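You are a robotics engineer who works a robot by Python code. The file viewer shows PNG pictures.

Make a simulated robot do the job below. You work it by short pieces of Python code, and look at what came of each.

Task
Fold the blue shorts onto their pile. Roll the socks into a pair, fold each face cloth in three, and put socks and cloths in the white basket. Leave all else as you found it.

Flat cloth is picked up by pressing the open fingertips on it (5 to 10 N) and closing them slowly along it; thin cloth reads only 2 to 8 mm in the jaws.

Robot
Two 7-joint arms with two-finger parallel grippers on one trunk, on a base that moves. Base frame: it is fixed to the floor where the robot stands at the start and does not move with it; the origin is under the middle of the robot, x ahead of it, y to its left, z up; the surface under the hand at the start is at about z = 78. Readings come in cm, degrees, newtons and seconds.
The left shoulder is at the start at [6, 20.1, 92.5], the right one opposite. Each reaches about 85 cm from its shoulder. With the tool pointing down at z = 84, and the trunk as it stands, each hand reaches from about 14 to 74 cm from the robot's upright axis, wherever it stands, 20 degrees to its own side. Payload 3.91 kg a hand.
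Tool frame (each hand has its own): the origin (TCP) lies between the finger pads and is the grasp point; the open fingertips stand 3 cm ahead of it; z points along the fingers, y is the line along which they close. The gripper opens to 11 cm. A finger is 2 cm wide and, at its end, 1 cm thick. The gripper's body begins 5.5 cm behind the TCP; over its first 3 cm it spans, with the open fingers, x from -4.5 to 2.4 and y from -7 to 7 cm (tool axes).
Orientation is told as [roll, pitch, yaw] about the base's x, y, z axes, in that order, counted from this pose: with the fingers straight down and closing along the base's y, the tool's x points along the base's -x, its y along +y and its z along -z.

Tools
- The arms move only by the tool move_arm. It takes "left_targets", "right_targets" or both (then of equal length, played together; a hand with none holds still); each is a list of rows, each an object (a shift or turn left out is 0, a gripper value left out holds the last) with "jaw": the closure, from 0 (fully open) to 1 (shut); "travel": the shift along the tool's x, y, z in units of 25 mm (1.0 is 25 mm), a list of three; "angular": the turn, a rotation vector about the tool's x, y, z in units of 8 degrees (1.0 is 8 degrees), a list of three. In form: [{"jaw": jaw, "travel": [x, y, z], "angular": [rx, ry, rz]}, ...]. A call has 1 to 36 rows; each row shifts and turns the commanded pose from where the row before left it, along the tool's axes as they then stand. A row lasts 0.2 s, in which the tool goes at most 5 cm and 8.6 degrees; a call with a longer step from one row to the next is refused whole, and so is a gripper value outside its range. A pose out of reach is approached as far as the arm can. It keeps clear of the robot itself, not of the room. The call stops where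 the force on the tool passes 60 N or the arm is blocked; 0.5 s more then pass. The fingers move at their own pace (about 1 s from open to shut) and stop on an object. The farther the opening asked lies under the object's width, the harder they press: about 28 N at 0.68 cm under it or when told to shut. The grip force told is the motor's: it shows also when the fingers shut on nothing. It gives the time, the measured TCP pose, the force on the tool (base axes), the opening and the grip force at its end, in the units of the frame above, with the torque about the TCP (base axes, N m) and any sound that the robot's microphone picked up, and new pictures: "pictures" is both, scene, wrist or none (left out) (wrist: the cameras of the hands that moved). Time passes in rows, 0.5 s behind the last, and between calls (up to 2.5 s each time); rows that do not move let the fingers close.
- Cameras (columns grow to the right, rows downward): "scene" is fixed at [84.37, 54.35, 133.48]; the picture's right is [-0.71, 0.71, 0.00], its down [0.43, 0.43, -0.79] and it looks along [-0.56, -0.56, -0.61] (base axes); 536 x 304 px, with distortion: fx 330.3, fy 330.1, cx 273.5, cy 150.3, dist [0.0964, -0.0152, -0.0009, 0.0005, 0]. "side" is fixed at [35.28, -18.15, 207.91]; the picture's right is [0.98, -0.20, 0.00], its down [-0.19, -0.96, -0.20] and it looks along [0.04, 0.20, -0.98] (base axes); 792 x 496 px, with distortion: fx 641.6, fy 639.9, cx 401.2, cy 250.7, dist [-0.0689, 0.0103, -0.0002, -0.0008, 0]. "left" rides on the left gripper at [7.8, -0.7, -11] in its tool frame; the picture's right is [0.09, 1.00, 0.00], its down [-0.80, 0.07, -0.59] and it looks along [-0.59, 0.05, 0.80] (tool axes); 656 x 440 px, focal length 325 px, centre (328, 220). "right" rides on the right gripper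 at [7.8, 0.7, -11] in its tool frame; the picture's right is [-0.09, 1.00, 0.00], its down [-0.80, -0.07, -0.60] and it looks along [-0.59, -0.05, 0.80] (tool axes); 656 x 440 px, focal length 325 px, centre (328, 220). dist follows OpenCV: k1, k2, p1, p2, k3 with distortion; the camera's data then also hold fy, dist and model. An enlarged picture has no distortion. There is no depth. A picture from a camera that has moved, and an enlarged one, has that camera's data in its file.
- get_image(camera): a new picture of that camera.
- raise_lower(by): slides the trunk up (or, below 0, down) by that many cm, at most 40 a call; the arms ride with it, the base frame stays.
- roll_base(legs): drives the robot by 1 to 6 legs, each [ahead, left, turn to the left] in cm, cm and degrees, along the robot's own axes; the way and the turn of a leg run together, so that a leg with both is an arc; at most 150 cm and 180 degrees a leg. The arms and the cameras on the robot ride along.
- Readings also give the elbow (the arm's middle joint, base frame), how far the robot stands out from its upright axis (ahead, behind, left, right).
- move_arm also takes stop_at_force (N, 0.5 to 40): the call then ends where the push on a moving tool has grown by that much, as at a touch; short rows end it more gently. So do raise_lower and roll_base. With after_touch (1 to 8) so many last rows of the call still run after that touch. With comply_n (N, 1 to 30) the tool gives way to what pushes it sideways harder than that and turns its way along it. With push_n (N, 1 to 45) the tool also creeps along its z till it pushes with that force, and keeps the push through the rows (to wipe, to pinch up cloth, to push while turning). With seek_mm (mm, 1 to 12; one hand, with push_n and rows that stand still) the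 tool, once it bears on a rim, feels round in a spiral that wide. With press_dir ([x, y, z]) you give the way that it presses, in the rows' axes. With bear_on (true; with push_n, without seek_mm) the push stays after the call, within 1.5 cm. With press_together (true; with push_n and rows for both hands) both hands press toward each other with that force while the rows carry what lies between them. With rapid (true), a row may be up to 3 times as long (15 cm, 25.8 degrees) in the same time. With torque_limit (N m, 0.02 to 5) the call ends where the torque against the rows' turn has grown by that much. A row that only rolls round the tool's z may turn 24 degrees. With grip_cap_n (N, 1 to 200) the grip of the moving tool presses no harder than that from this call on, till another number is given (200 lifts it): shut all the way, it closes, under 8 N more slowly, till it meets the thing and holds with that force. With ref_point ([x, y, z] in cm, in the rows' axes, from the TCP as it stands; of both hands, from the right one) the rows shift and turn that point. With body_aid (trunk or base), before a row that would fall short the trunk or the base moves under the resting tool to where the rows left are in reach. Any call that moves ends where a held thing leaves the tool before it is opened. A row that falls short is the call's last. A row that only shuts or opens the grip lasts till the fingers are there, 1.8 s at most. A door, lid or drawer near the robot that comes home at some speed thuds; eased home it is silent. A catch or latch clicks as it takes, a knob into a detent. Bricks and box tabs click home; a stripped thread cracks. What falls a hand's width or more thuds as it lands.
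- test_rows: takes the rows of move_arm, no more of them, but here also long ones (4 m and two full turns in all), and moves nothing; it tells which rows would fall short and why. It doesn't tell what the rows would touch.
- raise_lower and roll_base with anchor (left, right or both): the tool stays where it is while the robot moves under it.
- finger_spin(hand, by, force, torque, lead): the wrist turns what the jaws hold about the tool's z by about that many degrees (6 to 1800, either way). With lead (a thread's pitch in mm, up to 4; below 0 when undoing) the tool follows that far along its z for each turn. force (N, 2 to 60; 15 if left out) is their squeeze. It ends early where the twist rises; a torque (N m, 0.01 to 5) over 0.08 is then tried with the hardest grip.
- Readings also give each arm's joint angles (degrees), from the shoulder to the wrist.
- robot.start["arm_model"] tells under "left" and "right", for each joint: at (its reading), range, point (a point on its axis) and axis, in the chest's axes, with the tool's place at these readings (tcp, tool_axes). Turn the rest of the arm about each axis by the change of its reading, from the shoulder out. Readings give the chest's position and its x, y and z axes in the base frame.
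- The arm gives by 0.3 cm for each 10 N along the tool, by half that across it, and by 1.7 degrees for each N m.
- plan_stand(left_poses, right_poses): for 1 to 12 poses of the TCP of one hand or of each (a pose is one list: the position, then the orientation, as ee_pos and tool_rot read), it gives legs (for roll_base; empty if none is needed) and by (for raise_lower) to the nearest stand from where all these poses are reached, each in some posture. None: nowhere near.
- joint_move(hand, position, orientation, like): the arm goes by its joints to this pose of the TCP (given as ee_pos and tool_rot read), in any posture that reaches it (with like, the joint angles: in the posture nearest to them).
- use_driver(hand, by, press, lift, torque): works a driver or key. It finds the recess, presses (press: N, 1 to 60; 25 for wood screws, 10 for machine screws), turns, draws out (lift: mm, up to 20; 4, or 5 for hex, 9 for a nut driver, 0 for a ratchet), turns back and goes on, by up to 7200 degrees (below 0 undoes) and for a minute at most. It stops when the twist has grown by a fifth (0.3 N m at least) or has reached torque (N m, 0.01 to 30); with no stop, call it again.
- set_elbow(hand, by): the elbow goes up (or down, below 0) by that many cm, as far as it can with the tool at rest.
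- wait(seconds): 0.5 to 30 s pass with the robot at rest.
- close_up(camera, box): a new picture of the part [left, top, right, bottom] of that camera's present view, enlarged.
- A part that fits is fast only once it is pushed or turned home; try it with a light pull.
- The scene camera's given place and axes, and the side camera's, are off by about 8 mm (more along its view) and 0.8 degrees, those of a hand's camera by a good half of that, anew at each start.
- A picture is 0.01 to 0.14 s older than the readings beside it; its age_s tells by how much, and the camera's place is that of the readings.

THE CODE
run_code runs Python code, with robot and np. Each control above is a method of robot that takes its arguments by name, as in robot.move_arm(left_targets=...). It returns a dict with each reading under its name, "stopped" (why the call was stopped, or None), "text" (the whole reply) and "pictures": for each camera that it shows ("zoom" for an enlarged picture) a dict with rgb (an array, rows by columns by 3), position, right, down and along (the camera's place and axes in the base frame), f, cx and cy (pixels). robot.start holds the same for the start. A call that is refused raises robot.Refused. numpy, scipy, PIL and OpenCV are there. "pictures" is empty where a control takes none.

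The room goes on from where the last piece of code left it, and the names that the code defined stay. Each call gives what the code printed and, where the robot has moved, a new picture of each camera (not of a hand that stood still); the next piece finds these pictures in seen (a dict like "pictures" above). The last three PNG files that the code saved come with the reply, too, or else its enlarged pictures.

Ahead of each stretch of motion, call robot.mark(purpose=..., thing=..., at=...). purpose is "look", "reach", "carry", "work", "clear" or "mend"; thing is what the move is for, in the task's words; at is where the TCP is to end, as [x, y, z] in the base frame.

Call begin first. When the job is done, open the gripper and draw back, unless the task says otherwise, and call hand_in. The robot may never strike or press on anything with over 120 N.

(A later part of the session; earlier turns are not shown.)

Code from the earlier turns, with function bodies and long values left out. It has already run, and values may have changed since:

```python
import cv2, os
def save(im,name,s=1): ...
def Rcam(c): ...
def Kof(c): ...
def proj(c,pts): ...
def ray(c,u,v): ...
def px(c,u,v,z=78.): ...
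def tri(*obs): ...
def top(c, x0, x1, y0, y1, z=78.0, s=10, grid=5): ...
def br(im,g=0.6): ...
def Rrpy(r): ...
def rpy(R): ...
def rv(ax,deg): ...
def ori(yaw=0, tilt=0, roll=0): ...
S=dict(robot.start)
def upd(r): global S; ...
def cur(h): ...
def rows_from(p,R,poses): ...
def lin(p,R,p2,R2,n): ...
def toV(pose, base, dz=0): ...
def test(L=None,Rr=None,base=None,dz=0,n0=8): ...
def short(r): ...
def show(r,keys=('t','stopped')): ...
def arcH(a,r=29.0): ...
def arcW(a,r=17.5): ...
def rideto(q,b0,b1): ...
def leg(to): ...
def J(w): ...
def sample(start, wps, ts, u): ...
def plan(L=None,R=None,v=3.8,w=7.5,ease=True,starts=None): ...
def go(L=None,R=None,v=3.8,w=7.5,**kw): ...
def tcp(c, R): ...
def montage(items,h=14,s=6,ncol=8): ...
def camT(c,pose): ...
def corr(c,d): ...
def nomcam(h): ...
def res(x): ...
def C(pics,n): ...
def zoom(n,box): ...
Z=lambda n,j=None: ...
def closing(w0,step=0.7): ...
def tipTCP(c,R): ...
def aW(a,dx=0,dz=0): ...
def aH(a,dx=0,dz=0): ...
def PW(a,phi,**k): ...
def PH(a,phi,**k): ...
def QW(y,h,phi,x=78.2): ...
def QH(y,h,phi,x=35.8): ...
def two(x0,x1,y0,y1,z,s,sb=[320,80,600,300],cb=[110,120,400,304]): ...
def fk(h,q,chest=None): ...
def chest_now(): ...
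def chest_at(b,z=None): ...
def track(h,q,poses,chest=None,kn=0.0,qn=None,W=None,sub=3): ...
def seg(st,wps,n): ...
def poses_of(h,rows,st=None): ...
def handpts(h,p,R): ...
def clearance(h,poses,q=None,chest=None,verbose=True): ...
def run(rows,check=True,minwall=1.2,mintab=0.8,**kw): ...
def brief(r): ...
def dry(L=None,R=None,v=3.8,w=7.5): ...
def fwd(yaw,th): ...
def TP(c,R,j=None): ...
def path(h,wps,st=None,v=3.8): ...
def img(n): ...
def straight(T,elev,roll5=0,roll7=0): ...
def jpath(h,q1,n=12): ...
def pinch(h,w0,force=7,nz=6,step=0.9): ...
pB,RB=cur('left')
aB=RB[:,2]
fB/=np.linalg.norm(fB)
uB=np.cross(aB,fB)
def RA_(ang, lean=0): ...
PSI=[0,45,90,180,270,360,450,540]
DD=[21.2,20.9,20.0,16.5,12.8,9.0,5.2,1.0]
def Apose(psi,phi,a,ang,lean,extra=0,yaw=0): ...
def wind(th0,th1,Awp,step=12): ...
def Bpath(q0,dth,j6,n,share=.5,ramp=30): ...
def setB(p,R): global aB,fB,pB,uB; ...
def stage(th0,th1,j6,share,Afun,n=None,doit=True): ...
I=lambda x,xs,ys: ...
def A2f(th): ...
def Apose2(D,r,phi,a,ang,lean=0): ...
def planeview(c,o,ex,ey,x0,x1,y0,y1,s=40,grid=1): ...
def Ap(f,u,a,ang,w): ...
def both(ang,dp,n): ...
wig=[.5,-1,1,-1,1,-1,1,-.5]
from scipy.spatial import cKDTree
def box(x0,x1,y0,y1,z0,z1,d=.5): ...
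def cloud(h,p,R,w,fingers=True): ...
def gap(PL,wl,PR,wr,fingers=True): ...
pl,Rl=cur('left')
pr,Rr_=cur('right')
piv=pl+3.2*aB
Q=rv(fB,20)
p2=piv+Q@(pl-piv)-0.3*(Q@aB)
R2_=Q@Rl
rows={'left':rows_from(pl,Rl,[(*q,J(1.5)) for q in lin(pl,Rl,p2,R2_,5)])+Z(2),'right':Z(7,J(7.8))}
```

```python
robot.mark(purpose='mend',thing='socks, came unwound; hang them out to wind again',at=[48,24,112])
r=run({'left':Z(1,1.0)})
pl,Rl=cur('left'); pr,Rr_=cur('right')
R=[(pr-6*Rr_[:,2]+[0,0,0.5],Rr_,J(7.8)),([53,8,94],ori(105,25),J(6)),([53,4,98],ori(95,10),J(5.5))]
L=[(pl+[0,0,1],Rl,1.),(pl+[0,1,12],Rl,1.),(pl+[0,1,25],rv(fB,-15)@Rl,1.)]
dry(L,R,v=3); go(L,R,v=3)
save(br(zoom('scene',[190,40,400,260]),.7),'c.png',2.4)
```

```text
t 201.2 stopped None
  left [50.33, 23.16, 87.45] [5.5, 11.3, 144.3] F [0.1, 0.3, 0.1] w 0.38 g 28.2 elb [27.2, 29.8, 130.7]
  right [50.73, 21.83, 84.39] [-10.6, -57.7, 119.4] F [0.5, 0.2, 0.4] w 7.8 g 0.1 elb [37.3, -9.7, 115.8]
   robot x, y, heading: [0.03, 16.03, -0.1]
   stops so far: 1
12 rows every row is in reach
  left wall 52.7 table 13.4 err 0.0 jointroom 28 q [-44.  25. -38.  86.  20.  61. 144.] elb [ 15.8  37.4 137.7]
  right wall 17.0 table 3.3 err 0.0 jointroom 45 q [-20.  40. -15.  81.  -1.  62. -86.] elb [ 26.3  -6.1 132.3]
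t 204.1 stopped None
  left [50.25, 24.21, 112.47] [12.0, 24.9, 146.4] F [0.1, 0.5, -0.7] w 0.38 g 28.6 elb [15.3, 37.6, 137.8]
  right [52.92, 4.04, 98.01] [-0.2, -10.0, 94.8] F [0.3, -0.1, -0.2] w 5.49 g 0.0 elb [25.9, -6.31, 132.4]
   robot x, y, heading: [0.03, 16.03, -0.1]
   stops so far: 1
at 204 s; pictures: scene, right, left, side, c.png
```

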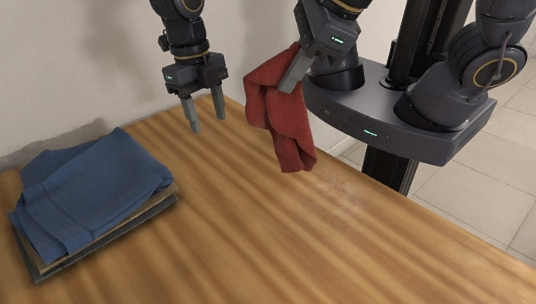

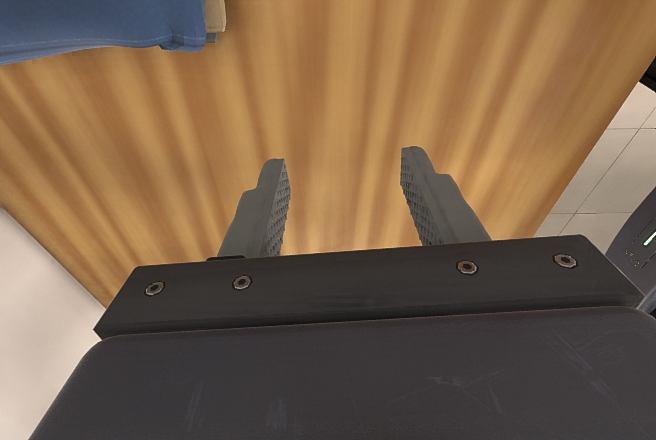

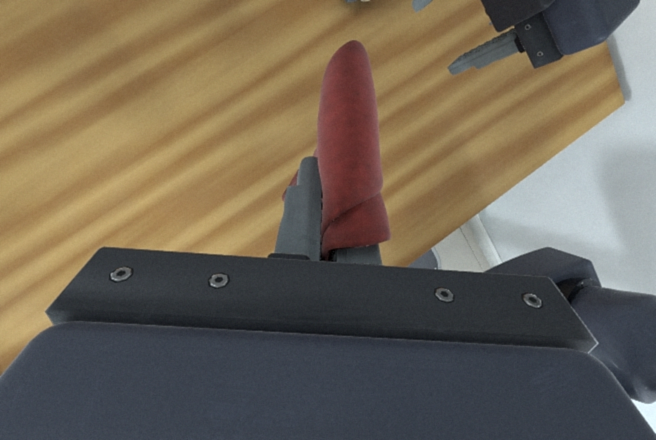

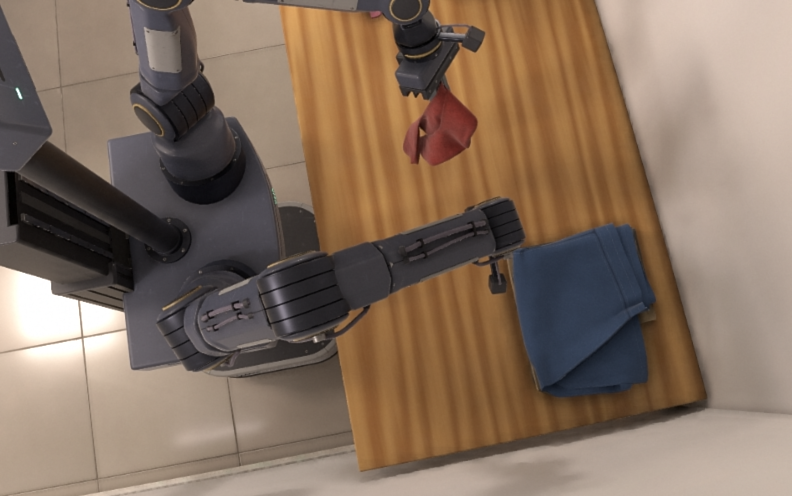

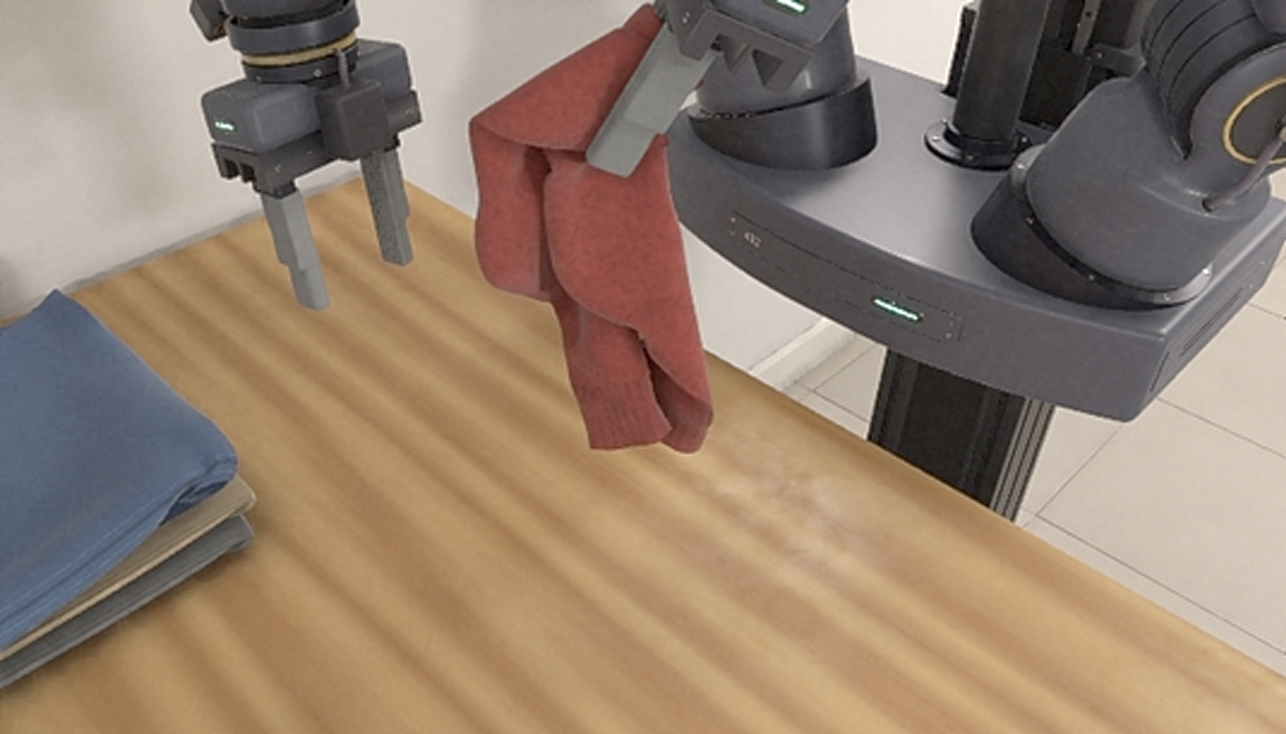

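```python
import inspect
print(S.keys() if isinstance(S,dict) else S)
for h in ('left','right'):
    p,R=cur(h); print(h,p,rpy(R))
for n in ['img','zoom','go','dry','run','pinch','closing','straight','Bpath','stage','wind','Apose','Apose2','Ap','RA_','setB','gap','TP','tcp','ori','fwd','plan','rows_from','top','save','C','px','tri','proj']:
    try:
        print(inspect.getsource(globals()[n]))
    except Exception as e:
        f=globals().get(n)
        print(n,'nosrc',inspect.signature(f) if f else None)
```

```text
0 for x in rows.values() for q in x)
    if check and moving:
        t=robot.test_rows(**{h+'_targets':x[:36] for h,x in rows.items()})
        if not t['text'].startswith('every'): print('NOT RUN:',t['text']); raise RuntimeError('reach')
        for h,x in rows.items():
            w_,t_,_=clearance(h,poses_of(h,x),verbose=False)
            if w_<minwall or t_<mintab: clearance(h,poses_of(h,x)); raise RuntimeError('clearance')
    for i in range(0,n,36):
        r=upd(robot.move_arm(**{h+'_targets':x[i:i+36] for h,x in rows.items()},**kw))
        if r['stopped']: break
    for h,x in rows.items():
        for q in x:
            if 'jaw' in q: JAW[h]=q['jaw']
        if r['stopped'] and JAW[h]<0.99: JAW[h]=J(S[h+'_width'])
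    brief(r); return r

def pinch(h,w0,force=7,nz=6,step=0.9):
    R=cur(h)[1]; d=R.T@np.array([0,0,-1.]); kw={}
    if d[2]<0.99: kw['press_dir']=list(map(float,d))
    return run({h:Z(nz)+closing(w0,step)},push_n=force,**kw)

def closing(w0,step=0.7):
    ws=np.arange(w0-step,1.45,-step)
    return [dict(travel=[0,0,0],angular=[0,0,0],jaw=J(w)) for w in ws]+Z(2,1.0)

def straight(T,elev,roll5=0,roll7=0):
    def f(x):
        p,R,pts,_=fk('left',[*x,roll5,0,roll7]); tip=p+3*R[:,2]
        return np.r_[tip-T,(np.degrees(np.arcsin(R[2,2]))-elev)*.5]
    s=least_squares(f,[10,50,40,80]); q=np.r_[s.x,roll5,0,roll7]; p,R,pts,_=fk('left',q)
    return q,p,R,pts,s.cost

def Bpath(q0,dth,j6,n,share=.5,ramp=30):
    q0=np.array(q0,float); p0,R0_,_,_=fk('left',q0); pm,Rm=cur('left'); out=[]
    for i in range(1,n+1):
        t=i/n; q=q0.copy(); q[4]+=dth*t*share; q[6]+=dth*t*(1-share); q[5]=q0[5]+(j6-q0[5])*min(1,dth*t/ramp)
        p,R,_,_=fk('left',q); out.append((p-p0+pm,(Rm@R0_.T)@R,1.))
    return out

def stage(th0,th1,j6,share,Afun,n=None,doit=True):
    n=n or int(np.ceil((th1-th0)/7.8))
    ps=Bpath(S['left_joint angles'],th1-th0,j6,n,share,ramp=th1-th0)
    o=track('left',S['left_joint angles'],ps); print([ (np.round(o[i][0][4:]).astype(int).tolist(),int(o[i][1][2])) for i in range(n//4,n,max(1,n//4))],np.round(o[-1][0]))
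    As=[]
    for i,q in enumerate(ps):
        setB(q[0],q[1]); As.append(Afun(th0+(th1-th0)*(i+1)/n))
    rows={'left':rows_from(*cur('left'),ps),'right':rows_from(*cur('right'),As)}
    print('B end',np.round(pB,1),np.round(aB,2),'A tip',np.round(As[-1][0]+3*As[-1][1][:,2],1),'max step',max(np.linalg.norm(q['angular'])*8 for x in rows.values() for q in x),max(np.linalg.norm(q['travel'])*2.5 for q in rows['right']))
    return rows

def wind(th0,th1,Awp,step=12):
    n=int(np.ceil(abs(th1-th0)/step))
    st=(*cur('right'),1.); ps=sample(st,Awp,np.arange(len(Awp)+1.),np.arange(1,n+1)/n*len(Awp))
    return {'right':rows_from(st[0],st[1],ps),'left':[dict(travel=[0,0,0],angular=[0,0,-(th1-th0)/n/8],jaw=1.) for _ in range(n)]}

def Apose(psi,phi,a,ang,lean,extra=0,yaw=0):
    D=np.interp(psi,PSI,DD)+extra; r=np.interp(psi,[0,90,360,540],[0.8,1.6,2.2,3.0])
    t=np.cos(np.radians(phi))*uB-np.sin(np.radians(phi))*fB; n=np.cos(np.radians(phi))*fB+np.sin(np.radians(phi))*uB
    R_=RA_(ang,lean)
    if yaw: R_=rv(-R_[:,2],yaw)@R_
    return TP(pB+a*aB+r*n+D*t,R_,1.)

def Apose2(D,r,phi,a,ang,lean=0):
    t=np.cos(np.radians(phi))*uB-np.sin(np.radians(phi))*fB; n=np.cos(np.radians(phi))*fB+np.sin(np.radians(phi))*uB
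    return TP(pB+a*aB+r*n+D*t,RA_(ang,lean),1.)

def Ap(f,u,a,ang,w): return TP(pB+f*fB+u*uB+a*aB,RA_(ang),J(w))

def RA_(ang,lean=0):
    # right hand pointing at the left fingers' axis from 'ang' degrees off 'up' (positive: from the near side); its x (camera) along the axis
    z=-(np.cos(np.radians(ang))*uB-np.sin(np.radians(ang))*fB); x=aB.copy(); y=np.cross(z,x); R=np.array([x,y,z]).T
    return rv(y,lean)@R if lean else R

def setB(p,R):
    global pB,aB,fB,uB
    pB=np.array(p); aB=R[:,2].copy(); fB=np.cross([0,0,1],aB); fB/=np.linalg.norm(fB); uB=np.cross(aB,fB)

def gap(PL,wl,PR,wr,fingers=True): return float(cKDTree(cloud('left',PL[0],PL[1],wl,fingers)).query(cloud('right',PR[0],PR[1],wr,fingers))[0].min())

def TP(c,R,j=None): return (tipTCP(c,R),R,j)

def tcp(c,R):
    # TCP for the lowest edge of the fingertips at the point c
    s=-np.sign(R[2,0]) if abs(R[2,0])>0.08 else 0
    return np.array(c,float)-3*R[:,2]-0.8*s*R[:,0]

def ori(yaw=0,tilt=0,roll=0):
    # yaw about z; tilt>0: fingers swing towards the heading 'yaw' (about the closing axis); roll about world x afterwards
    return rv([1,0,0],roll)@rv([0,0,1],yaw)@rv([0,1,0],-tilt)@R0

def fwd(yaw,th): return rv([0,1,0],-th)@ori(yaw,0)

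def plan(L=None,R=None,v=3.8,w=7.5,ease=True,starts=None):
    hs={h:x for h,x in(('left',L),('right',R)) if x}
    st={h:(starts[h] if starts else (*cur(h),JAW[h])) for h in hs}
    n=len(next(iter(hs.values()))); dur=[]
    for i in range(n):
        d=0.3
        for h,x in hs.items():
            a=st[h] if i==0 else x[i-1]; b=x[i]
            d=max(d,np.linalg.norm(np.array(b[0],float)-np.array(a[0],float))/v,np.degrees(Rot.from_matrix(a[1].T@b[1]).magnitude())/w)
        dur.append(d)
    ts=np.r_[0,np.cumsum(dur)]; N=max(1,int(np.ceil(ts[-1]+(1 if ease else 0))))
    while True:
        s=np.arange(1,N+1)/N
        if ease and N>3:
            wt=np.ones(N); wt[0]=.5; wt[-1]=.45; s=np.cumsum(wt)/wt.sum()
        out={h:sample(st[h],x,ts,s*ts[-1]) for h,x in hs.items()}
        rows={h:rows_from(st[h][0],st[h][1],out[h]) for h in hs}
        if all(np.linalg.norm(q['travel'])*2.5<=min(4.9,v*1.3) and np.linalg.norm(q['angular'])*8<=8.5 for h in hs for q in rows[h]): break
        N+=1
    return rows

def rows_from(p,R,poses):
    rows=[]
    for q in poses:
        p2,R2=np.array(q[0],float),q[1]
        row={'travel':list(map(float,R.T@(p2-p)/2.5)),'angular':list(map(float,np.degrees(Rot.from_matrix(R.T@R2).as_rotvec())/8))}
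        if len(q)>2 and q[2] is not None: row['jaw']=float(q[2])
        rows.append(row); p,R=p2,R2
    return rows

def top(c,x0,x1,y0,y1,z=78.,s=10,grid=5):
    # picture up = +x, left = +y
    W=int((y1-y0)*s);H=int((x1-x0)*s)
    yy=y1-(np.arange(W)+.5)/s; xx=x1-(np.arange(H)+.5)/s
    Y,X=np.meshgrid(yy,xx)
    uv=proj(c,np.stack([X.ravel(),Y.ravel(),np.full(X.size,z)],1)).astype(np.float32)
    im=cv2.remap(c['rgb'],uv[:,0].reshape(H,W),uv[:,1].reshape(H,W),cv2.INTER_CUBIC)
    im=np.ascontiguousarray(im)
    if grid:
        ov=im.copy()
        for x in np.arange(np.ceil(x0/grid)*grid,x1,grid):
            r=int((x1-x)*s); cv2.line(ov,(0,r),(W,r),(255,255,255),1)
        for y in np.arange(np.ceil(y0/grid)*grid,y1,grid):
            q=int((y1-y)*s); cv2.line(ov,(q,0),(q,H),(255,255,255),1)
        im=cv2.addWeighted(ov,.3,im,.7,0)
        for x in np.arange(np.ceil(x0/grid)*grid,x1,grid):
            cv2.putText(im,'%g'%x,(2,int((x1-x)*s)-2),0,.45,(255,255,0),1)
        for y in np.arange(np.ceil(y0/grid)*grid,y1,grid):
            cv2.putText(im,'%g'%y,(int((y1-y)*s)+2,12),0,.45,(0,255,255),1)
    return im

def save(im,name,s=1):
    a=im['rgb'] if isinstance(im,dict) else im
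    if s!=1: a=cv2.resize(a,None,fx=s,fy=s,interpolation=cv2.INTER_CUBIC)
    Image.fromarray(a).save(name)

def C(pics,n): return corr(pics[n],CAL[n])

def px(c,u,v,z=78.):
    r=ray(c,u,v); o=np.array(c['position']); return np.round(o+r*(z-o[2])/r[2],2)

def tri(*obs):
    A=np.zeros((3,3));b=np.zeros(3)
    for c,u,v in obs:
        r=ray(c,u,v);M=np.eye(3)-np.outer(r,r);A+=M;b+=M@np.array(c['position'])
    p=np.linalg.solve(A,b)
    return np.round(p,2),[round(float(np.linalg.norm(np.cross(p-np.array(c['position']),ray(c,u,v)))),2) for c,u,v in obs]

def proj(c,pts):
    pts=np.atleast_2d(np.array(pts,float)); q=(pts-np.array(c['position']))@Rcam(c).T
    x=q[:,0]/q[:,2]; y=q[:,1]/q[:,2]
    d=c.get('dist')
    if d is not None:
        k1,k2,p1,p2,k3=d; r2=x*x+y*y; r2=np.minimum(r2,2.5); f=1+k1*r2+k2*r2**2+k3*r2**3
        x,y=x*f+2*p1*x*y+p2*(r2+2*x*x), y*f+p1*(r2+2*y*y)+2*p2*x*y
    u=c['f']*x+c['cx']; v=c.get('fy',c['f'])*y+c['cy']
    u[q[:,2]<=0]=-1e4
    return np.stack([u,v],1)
at 204 s; pictures: none, as the robot has not moved
```

```python
for h in ('left','right'):
    p,R=cur(h); print(h,p,rpy(R))
cs=img('scene'); cd=img('side'); cl=img('left'); cr=img('right')
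save(cs,'a.png',2); save(cd,'b.png',1.5)
save(np.hstack([cl['rgb'],cr['rgb']]),'c.png')
```

```text
left [ 50.25  24.21 112.47] [ 12.   24.9 146.4]
right [52.92  4.04 98.01] [ -0.2 -10.   94.8]
at 207 s; pictures: a.png, b.png, c.png
```

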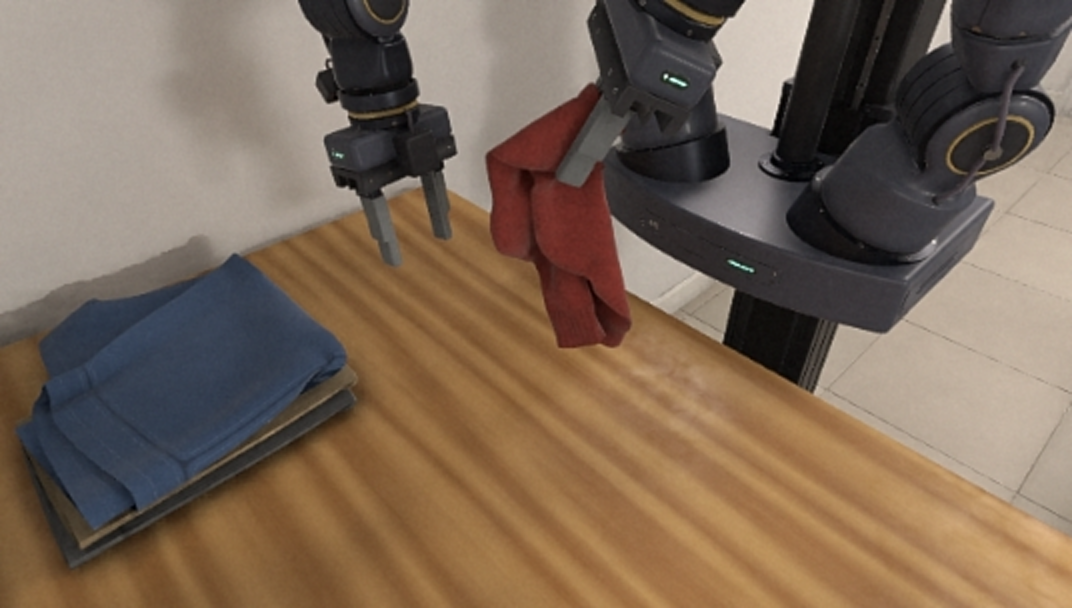

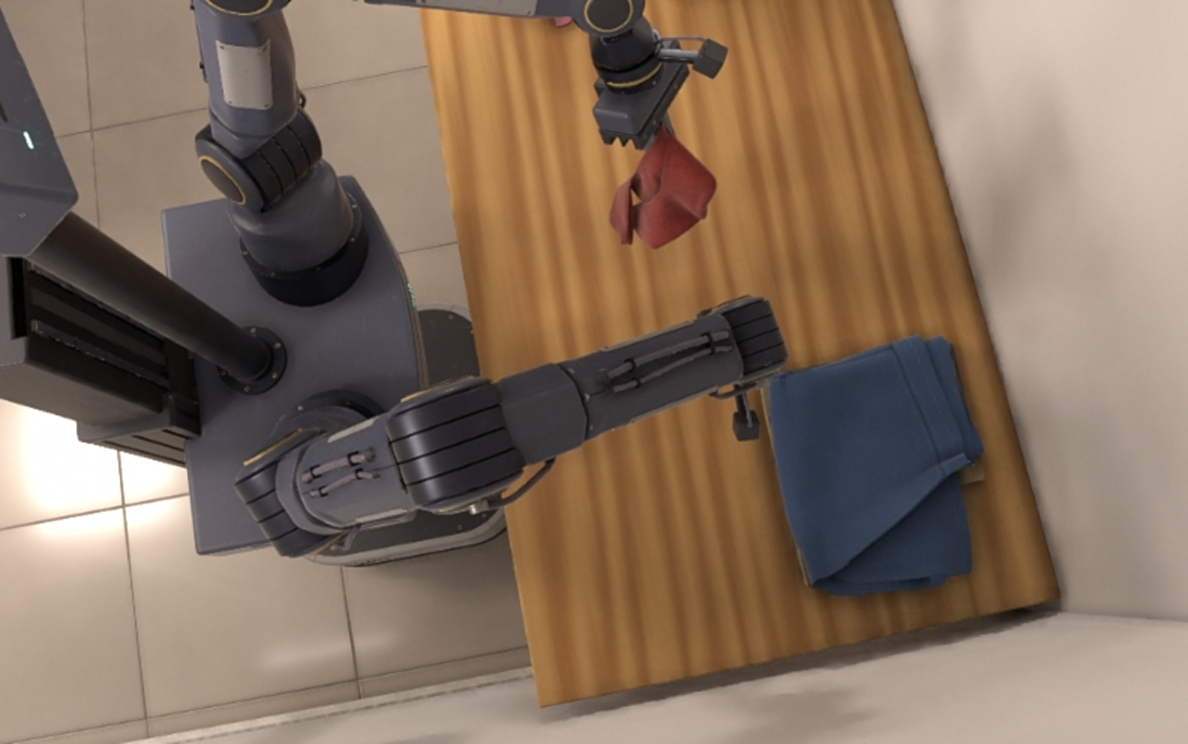

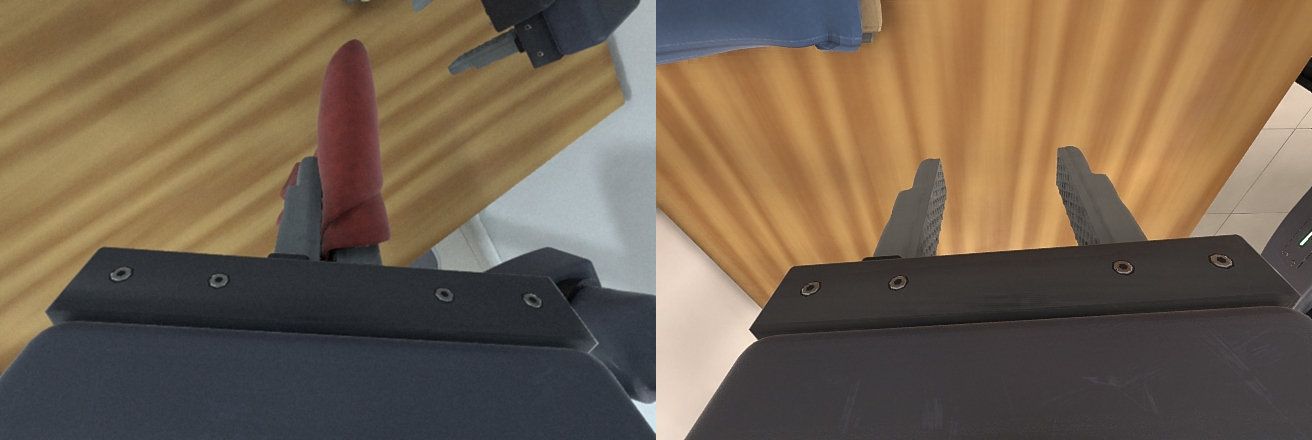

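```python
z1=zoom('scene',[225,25,345,185]); z2=zoom('side',[390,70,500,175])
save(z1,'a.png'); save(z2,'b.png')
print(z1['rgb'].shape,z2['rgb'].shape)
p,R=cur('left'); print(np.round(R,2), S['left_joint angles'], S['right_joint angles'])
print(PSI,DD)
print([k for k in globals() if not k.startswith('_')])
```

```text
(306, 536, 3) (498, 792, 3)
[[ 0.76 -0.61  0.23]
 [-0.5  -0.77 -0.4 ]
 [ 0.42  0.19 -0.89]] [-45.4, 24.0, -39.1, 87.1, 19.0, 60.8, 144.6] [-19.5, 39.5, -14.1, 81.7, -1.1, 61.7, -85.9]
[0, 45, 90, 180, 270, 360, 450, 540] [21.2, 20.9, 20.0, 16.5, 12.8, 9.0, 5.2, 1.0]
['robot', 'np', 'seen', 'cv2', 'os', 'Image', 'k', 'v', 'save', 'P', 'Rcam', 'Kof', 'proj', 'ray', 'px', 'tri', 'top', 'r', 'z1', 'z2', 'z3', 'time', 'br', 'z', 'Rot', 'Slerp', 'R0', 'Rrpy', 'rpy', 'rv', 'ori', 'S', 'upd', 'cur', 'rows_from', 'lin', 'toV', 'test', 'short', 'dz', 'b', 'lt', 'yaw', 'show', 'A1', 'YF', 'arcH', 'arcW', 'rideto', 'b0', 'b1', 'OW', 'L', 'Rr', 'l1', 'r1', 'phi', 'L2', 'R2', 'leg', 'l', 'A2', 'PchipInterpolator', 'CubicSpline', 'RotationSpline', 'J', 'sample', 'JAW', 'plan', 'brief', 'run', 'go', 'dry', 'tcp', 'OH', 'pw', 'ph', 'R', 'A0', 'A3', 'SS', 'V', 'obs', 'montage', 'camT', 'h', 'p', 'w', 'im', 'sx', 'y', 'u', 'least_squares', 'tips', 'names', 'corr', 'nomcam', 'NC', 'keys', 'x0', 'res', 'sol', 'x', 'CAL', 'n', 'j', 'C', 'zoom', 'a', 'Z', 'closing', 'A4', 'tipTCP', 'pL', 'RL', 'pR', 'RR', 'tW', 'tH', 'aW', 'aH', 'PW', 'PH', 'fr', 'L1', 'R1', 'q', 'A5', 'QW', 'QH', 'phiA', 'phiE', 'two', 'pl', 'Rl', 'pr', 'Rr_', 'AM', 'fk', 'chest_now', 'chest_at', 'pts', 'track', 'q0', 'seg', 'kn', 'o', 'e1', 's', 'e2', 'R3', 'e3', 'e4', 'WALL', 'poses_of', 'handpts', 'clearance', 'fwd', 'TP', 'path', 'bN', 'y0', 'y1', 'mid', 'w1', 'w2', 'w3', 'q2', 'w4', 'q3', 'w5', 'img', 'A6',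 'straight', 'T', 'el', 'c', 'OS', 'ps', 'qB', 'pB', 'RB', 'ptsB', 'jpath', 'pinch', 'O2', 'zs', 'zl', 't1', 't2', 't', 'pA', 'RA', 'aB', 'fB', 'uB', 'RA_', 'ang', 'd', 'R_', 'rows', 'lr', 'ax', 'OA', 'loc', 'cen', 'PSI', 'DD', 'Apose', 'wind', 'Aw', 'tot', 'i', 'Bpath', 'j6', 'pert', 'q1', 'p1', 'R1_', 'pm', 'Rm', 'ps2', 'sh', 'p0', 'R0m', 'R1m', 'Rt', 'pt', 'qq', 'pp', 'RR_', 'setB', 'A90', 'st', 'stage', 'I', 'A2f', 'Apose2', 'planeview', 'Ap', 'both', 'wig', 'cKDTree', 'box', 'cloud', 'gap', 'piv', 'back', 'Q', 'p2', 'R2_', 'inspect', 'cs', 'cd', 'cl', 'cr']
at 207 s; pictures: a.png, b.png
```

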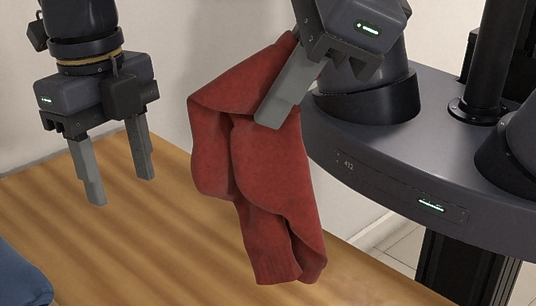

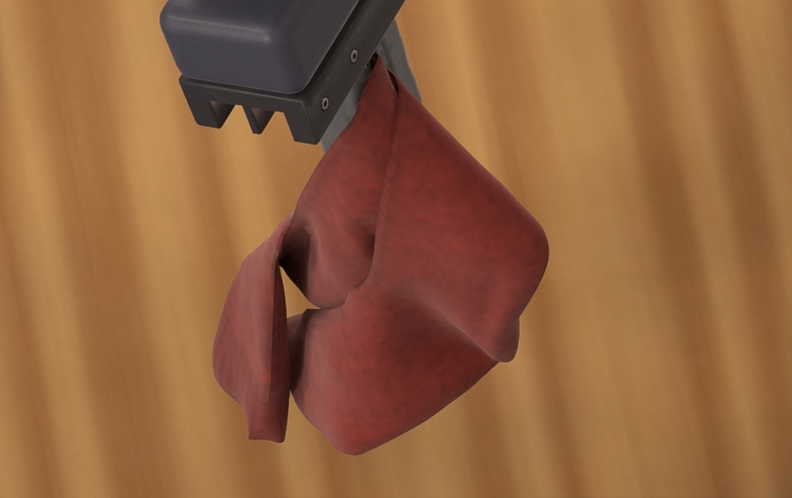

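```python
z1=zoom('scene',[255,105,335,185]); 
save(br(z1,0.7) if True else z1,'a.png',2)
zz=zoom('scene',[225,25,345,185])
im=z2['rgb'].copy()
cols=[(255,255,0),(0,255,255),(0,255,0),(255,0,255),(255,255,255),(0,0,255),(255,128,0)]
for (u,v),col in zip([(256,283),(303,277),(297,282),(328,262),(188,100),(197,190),(233,200)],cols):
    r=ray(zz,u,v); o=np.array(zz['position'])
    for zt in np.arange(84,116,2.):
        q=o+r*(zt-o[2])/r[2]; uv=proj(z2,q)[0]
        if 0<uv[0]<792 and 0<uv[1]<498:
            cv2.circle(im,(int(uv[0]),int(uv[1])),2,col,-1); cv2.putText(im,'%d'%zt,(int(uv[0])+3,int(uv[1])),0,.35,col,1)
save(im,'b.png',1.5)
print(pB,aB,fB,uB)
print({h:[ (j['range']) for j in robot.start['arm_model'][h]['joints']] if 'joints' in robot.start['arm_model'][h] else robot.start['arm_model'][h].keys() for h in('left','right')})
```

```text
[49.98 24.   86.73] [ 0.26224008 -0.47299605 -0.84113309] [ 0.8745773   0.48488612 -0.        ] [ 0.40785376 -0.7356359   0.54082818]
{'left': dict_keys(['at', 'range', 'point', 'axis', 'slides', 'tcp', 'tool_axes']), 'right': dict_keys(['at', 'range', 'point', 'axis', 'slides', 'tcp', 'tool_axes'])}
at 207 s; pictures: a.png, b.png
```

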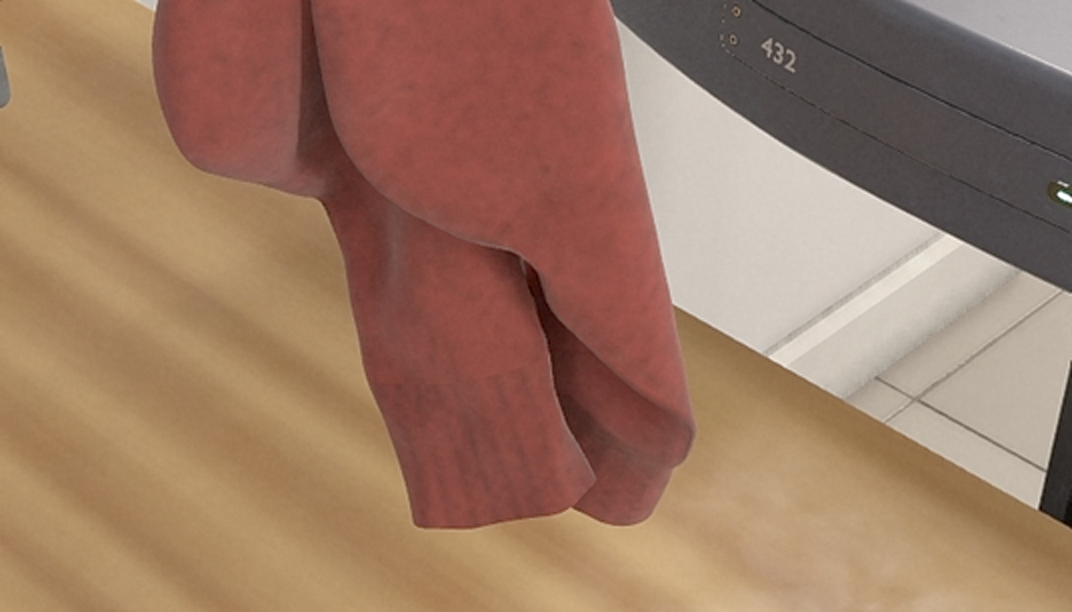

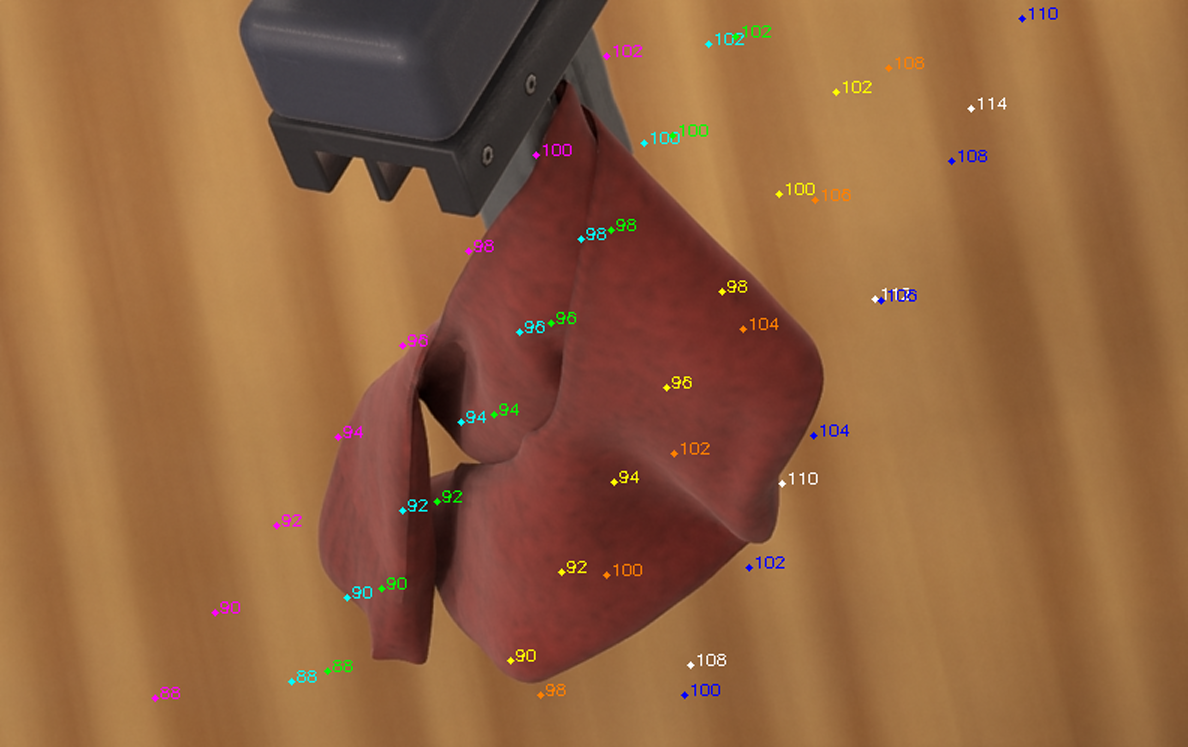

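```python
print(robot.start['arm_model']['left']['range'])
def RB_(head,pitch,ang):
    # left hand: axis heading/pitch(down>0); its x 'ang' degrees from up, positive towards the near side
    a=np.array([np.cos(np.radians(head))*np.cos(np.radians(pitch)),np.sin(np.radians(head))*np.cos(np.radians(pitch)),-np.sin(np.radians(pitch))])
    f=np.cross([0,0,1],a); f/=np.linalg.norm(f); u=np.cross(a,f)
    x=np.cos(np.radians(ang))*u-np.sin(np.radians(ang))*f
    return np.array([x,np.cross(a,x),a]).T
p,R=cur('left'); setB(p,R); print('now ang',np.degrees(np.arctan2(-R[:,0]@fB,R[:,0]@uB)), 'head',np.degrees(np.arctan2(aB[1],aB[0])))
W=[TP([51,22,108],RB_(-60,45,30),1.),TP([51,22,106],RB_(-55,30,80),1.),TP([51,22,105],RB_(-55,25,125),1.)]
rows=plan(L=W); 
o=track('left',S['left_joint angles'],poses_of('left',rows['left']))
for q in o[::3]+[o[-1]]: print(np.round(q[0]),np.round(q[1]))
dry(L=W)
print(gap(W[-1],0.5,cur('right'),5.5))
q,p_,R_,pts,c=straight(np.array([52,22,92.]),0,-100,-170); print(np.round(q),np.round(R_,2),np.round(pts,1),c)
```

```text
[[-129.0, 129.0], [-84.0, 118.0], [-147.0, 147.0], [2.0, 152.0], [-164.0, 164.0], [-115.0, 115.0], [-172.0, 172.0]]
now ang -24.127960504216897 head -60.38656193494595
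[-44.  24. -38.  88.  20.  59. 141.] [ 15.  38. 138.]
[-40.  20. -32.  94.  22.  50. 116.] [ 15.  40. 138.]
[-31.  18. -24.  99.  30.  44.  87.] [ 15.  42. 138.]
[-23.  17. -17. 104.  39.  38.  56.] [ 15.  44. 137.]
[-13.  16.  -8. 110.  54.  31.  18.] [ 15.  45. 137.]
[ -4.  17.  -1. 114.  68.  31. -20.] [ 16.  47. 136.]
[  1.  18.   3. 115.  75.  31. -50.] [ 16.  47. 136.]
[  4.  19.   4. 116.  79.  33. -72.] [ 17.  48. 135.]
[  4.  19.   4. 116.  79.  33. -72.] [ 17.  48. 135.]
22 rows every row is in reach
  left wall 55.4 table 24.1 err 0.0 jointroom 31 q [  4.  19.   4. 116.  79.  33. -72.] elb [ 16.6  47.7 135.3]
13.054421202771717
[  69.   95.   70.  116. -100.    0. -170.] [[ 0.35 -0.7   0.62]
 [ 0.28 -0.56 -0.78]
 [ 0.9   0.44 -0.  ]] [[  5.8  30.6  90.4]
 [  5.7  36.2 105.5]
 [  9.4  44.7 101.4]
 [ 17.8  64.7  92. ]
 [ 24.1  56.9  92. ]
 [ 37.3  40.4  92. ]
 [ 41.7  34.9  92. ]] 1.7601376151918208e-16
at 207 s; pictures: scene, side
```

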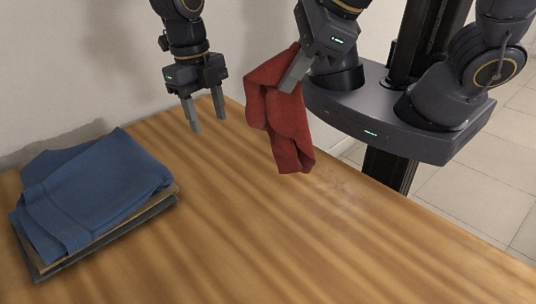

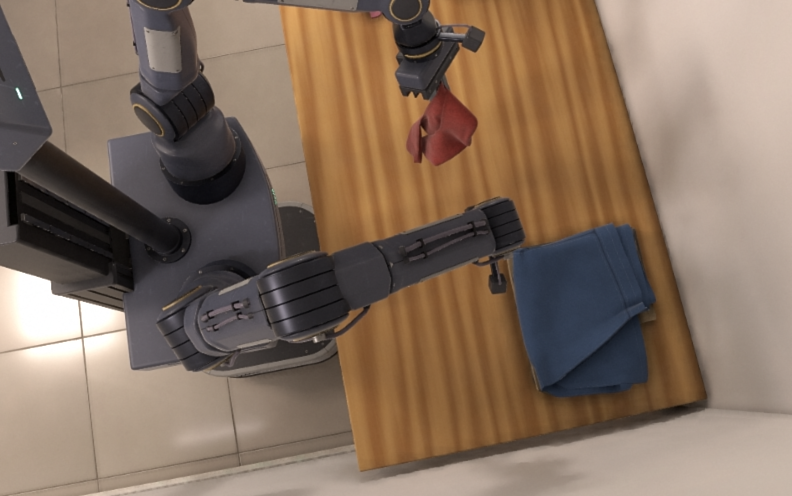

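```python
robot.mark(purpose='mend',thing='socks',at=[float(x) for x in W[-1][0]])
r=go(L=W)
zz=zoom('scene',[210,40,370,230]); save(br(zz,.8),'a.png',2)
z2=zoom('side',[380,60,520,190]); save(z2,'b.png')
```

```text
t 212.1 stopped None
  left [49.39, 24.27, 106.27] [-60.6, -31.4, 18.5] F [-0.1, 0.3, -1.1] w 0.38 g 27.6 elb [16.4, 48.0, 135.3]
  right [52.93, 4.09, 98.01] [-0.2, -10.0, 94.9] F [0.3, -0.2, -0.1] w 5.49 g 0.0 elb [25.9, -6.31, 132.4]
   robot x, y, heading: [0.03, 16.03, -0.1]
   stops so far: 1
at 213 s; pictures: scene, left, side, a.png, b.png
```

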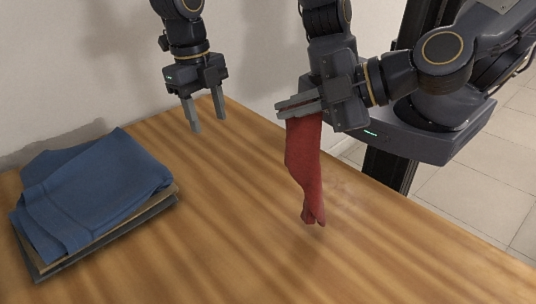

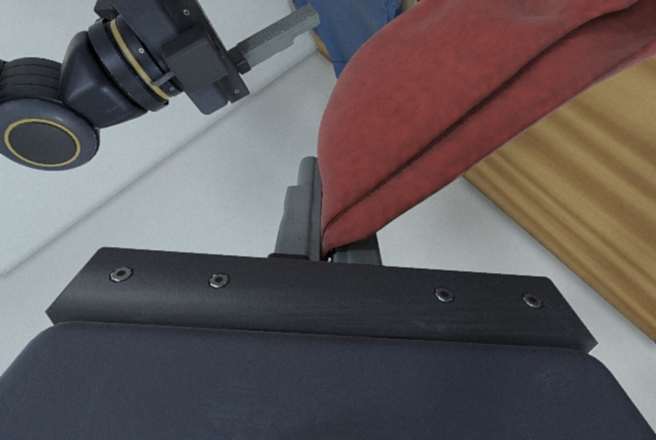

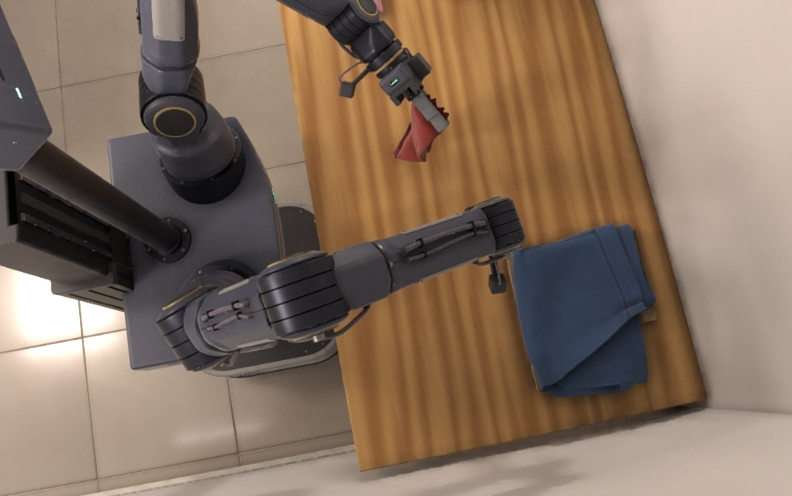

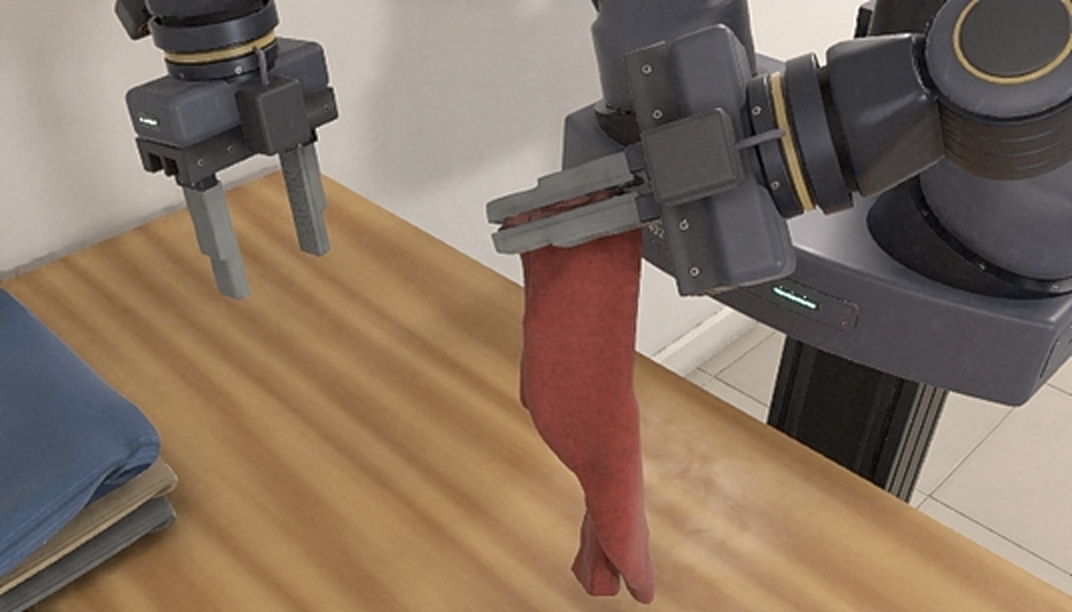

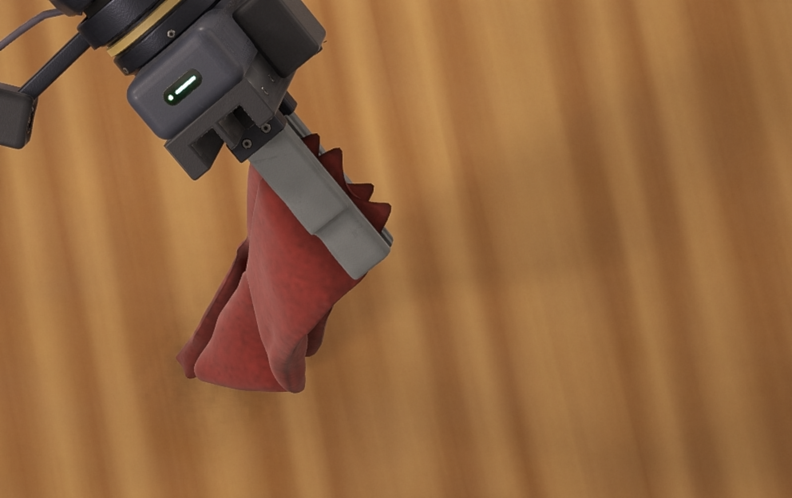

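```python
W=[TP([52.5,22,101],RB_(-57,26,122),1.),TP([61,23,92.5],RB_(-62,30,115),1.),TP([67,24,87.5],RB_(-66,32,110),1.),TP([73,25,86],RB_(-68,33,110),1.)]
Rw=[TP([53,6,95.5],ori(97,0),J(5.5)),TP([53,8,94],ori(99,0),J(5.5)),TP([53,10,93],ori(100,0),J(5.5)),TP([53.5,12,92],ori(102,0),J(5.5))]
dry(L=W,R=Rw,v=2.8)
print([round(gap(a,.5,b,5.5),1) for a,b in zip(W,Rw)])
robot.mark(purpose='mend',thing='socks',at=[float(x) for x in W[-1][0]])
r=go(L=W,R=Rw,v=2.8)
cd=img('side'); cs=img('scene')
save(top(zoom('side',[380,20,620,200]),42,80,8,36,78.5,25),'a.png')
save(br(zoom('scene',[130,130,350,300]),.8),'b.png',2)
```

```text
12 rows every row is in reach
  left wall 58.9 table 6.4 err 0.0 jointroom 37 q [  5.  74. -11.  42.  55.  60. -36.] elb [ 38.1  42.  113.4]
  right wall 24.1 table 22.5 err 0.0 jointroom 50 q [-30.  51. -15.  76.  -8.  62. -78.] elb [ 28.3   0.9 130.1]
[10.3, 11.4, 13.1, 14.1]
t 216.0 stopped None
  left [72.01, 27.22, 87.55] [-55.3, -16.7, 10.8] F [-0.6, 0.5, -0.8] w 0.38 g 27.6 elb [37.9, 42.0, 113.9]
  right [53.55, 11.97, 95.0] [0.1, 0.4, 102.1] F [-0.1, -0.2, 0.0] w 5.49 g 0.1 elb [27.9, 1.2, 130.3]
   robot x, y, heading: [0.03, 16.03, -0.1]
   stops so far: 1
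at 216 s; pictures: scene, right, left, side, a.png, b.png
```

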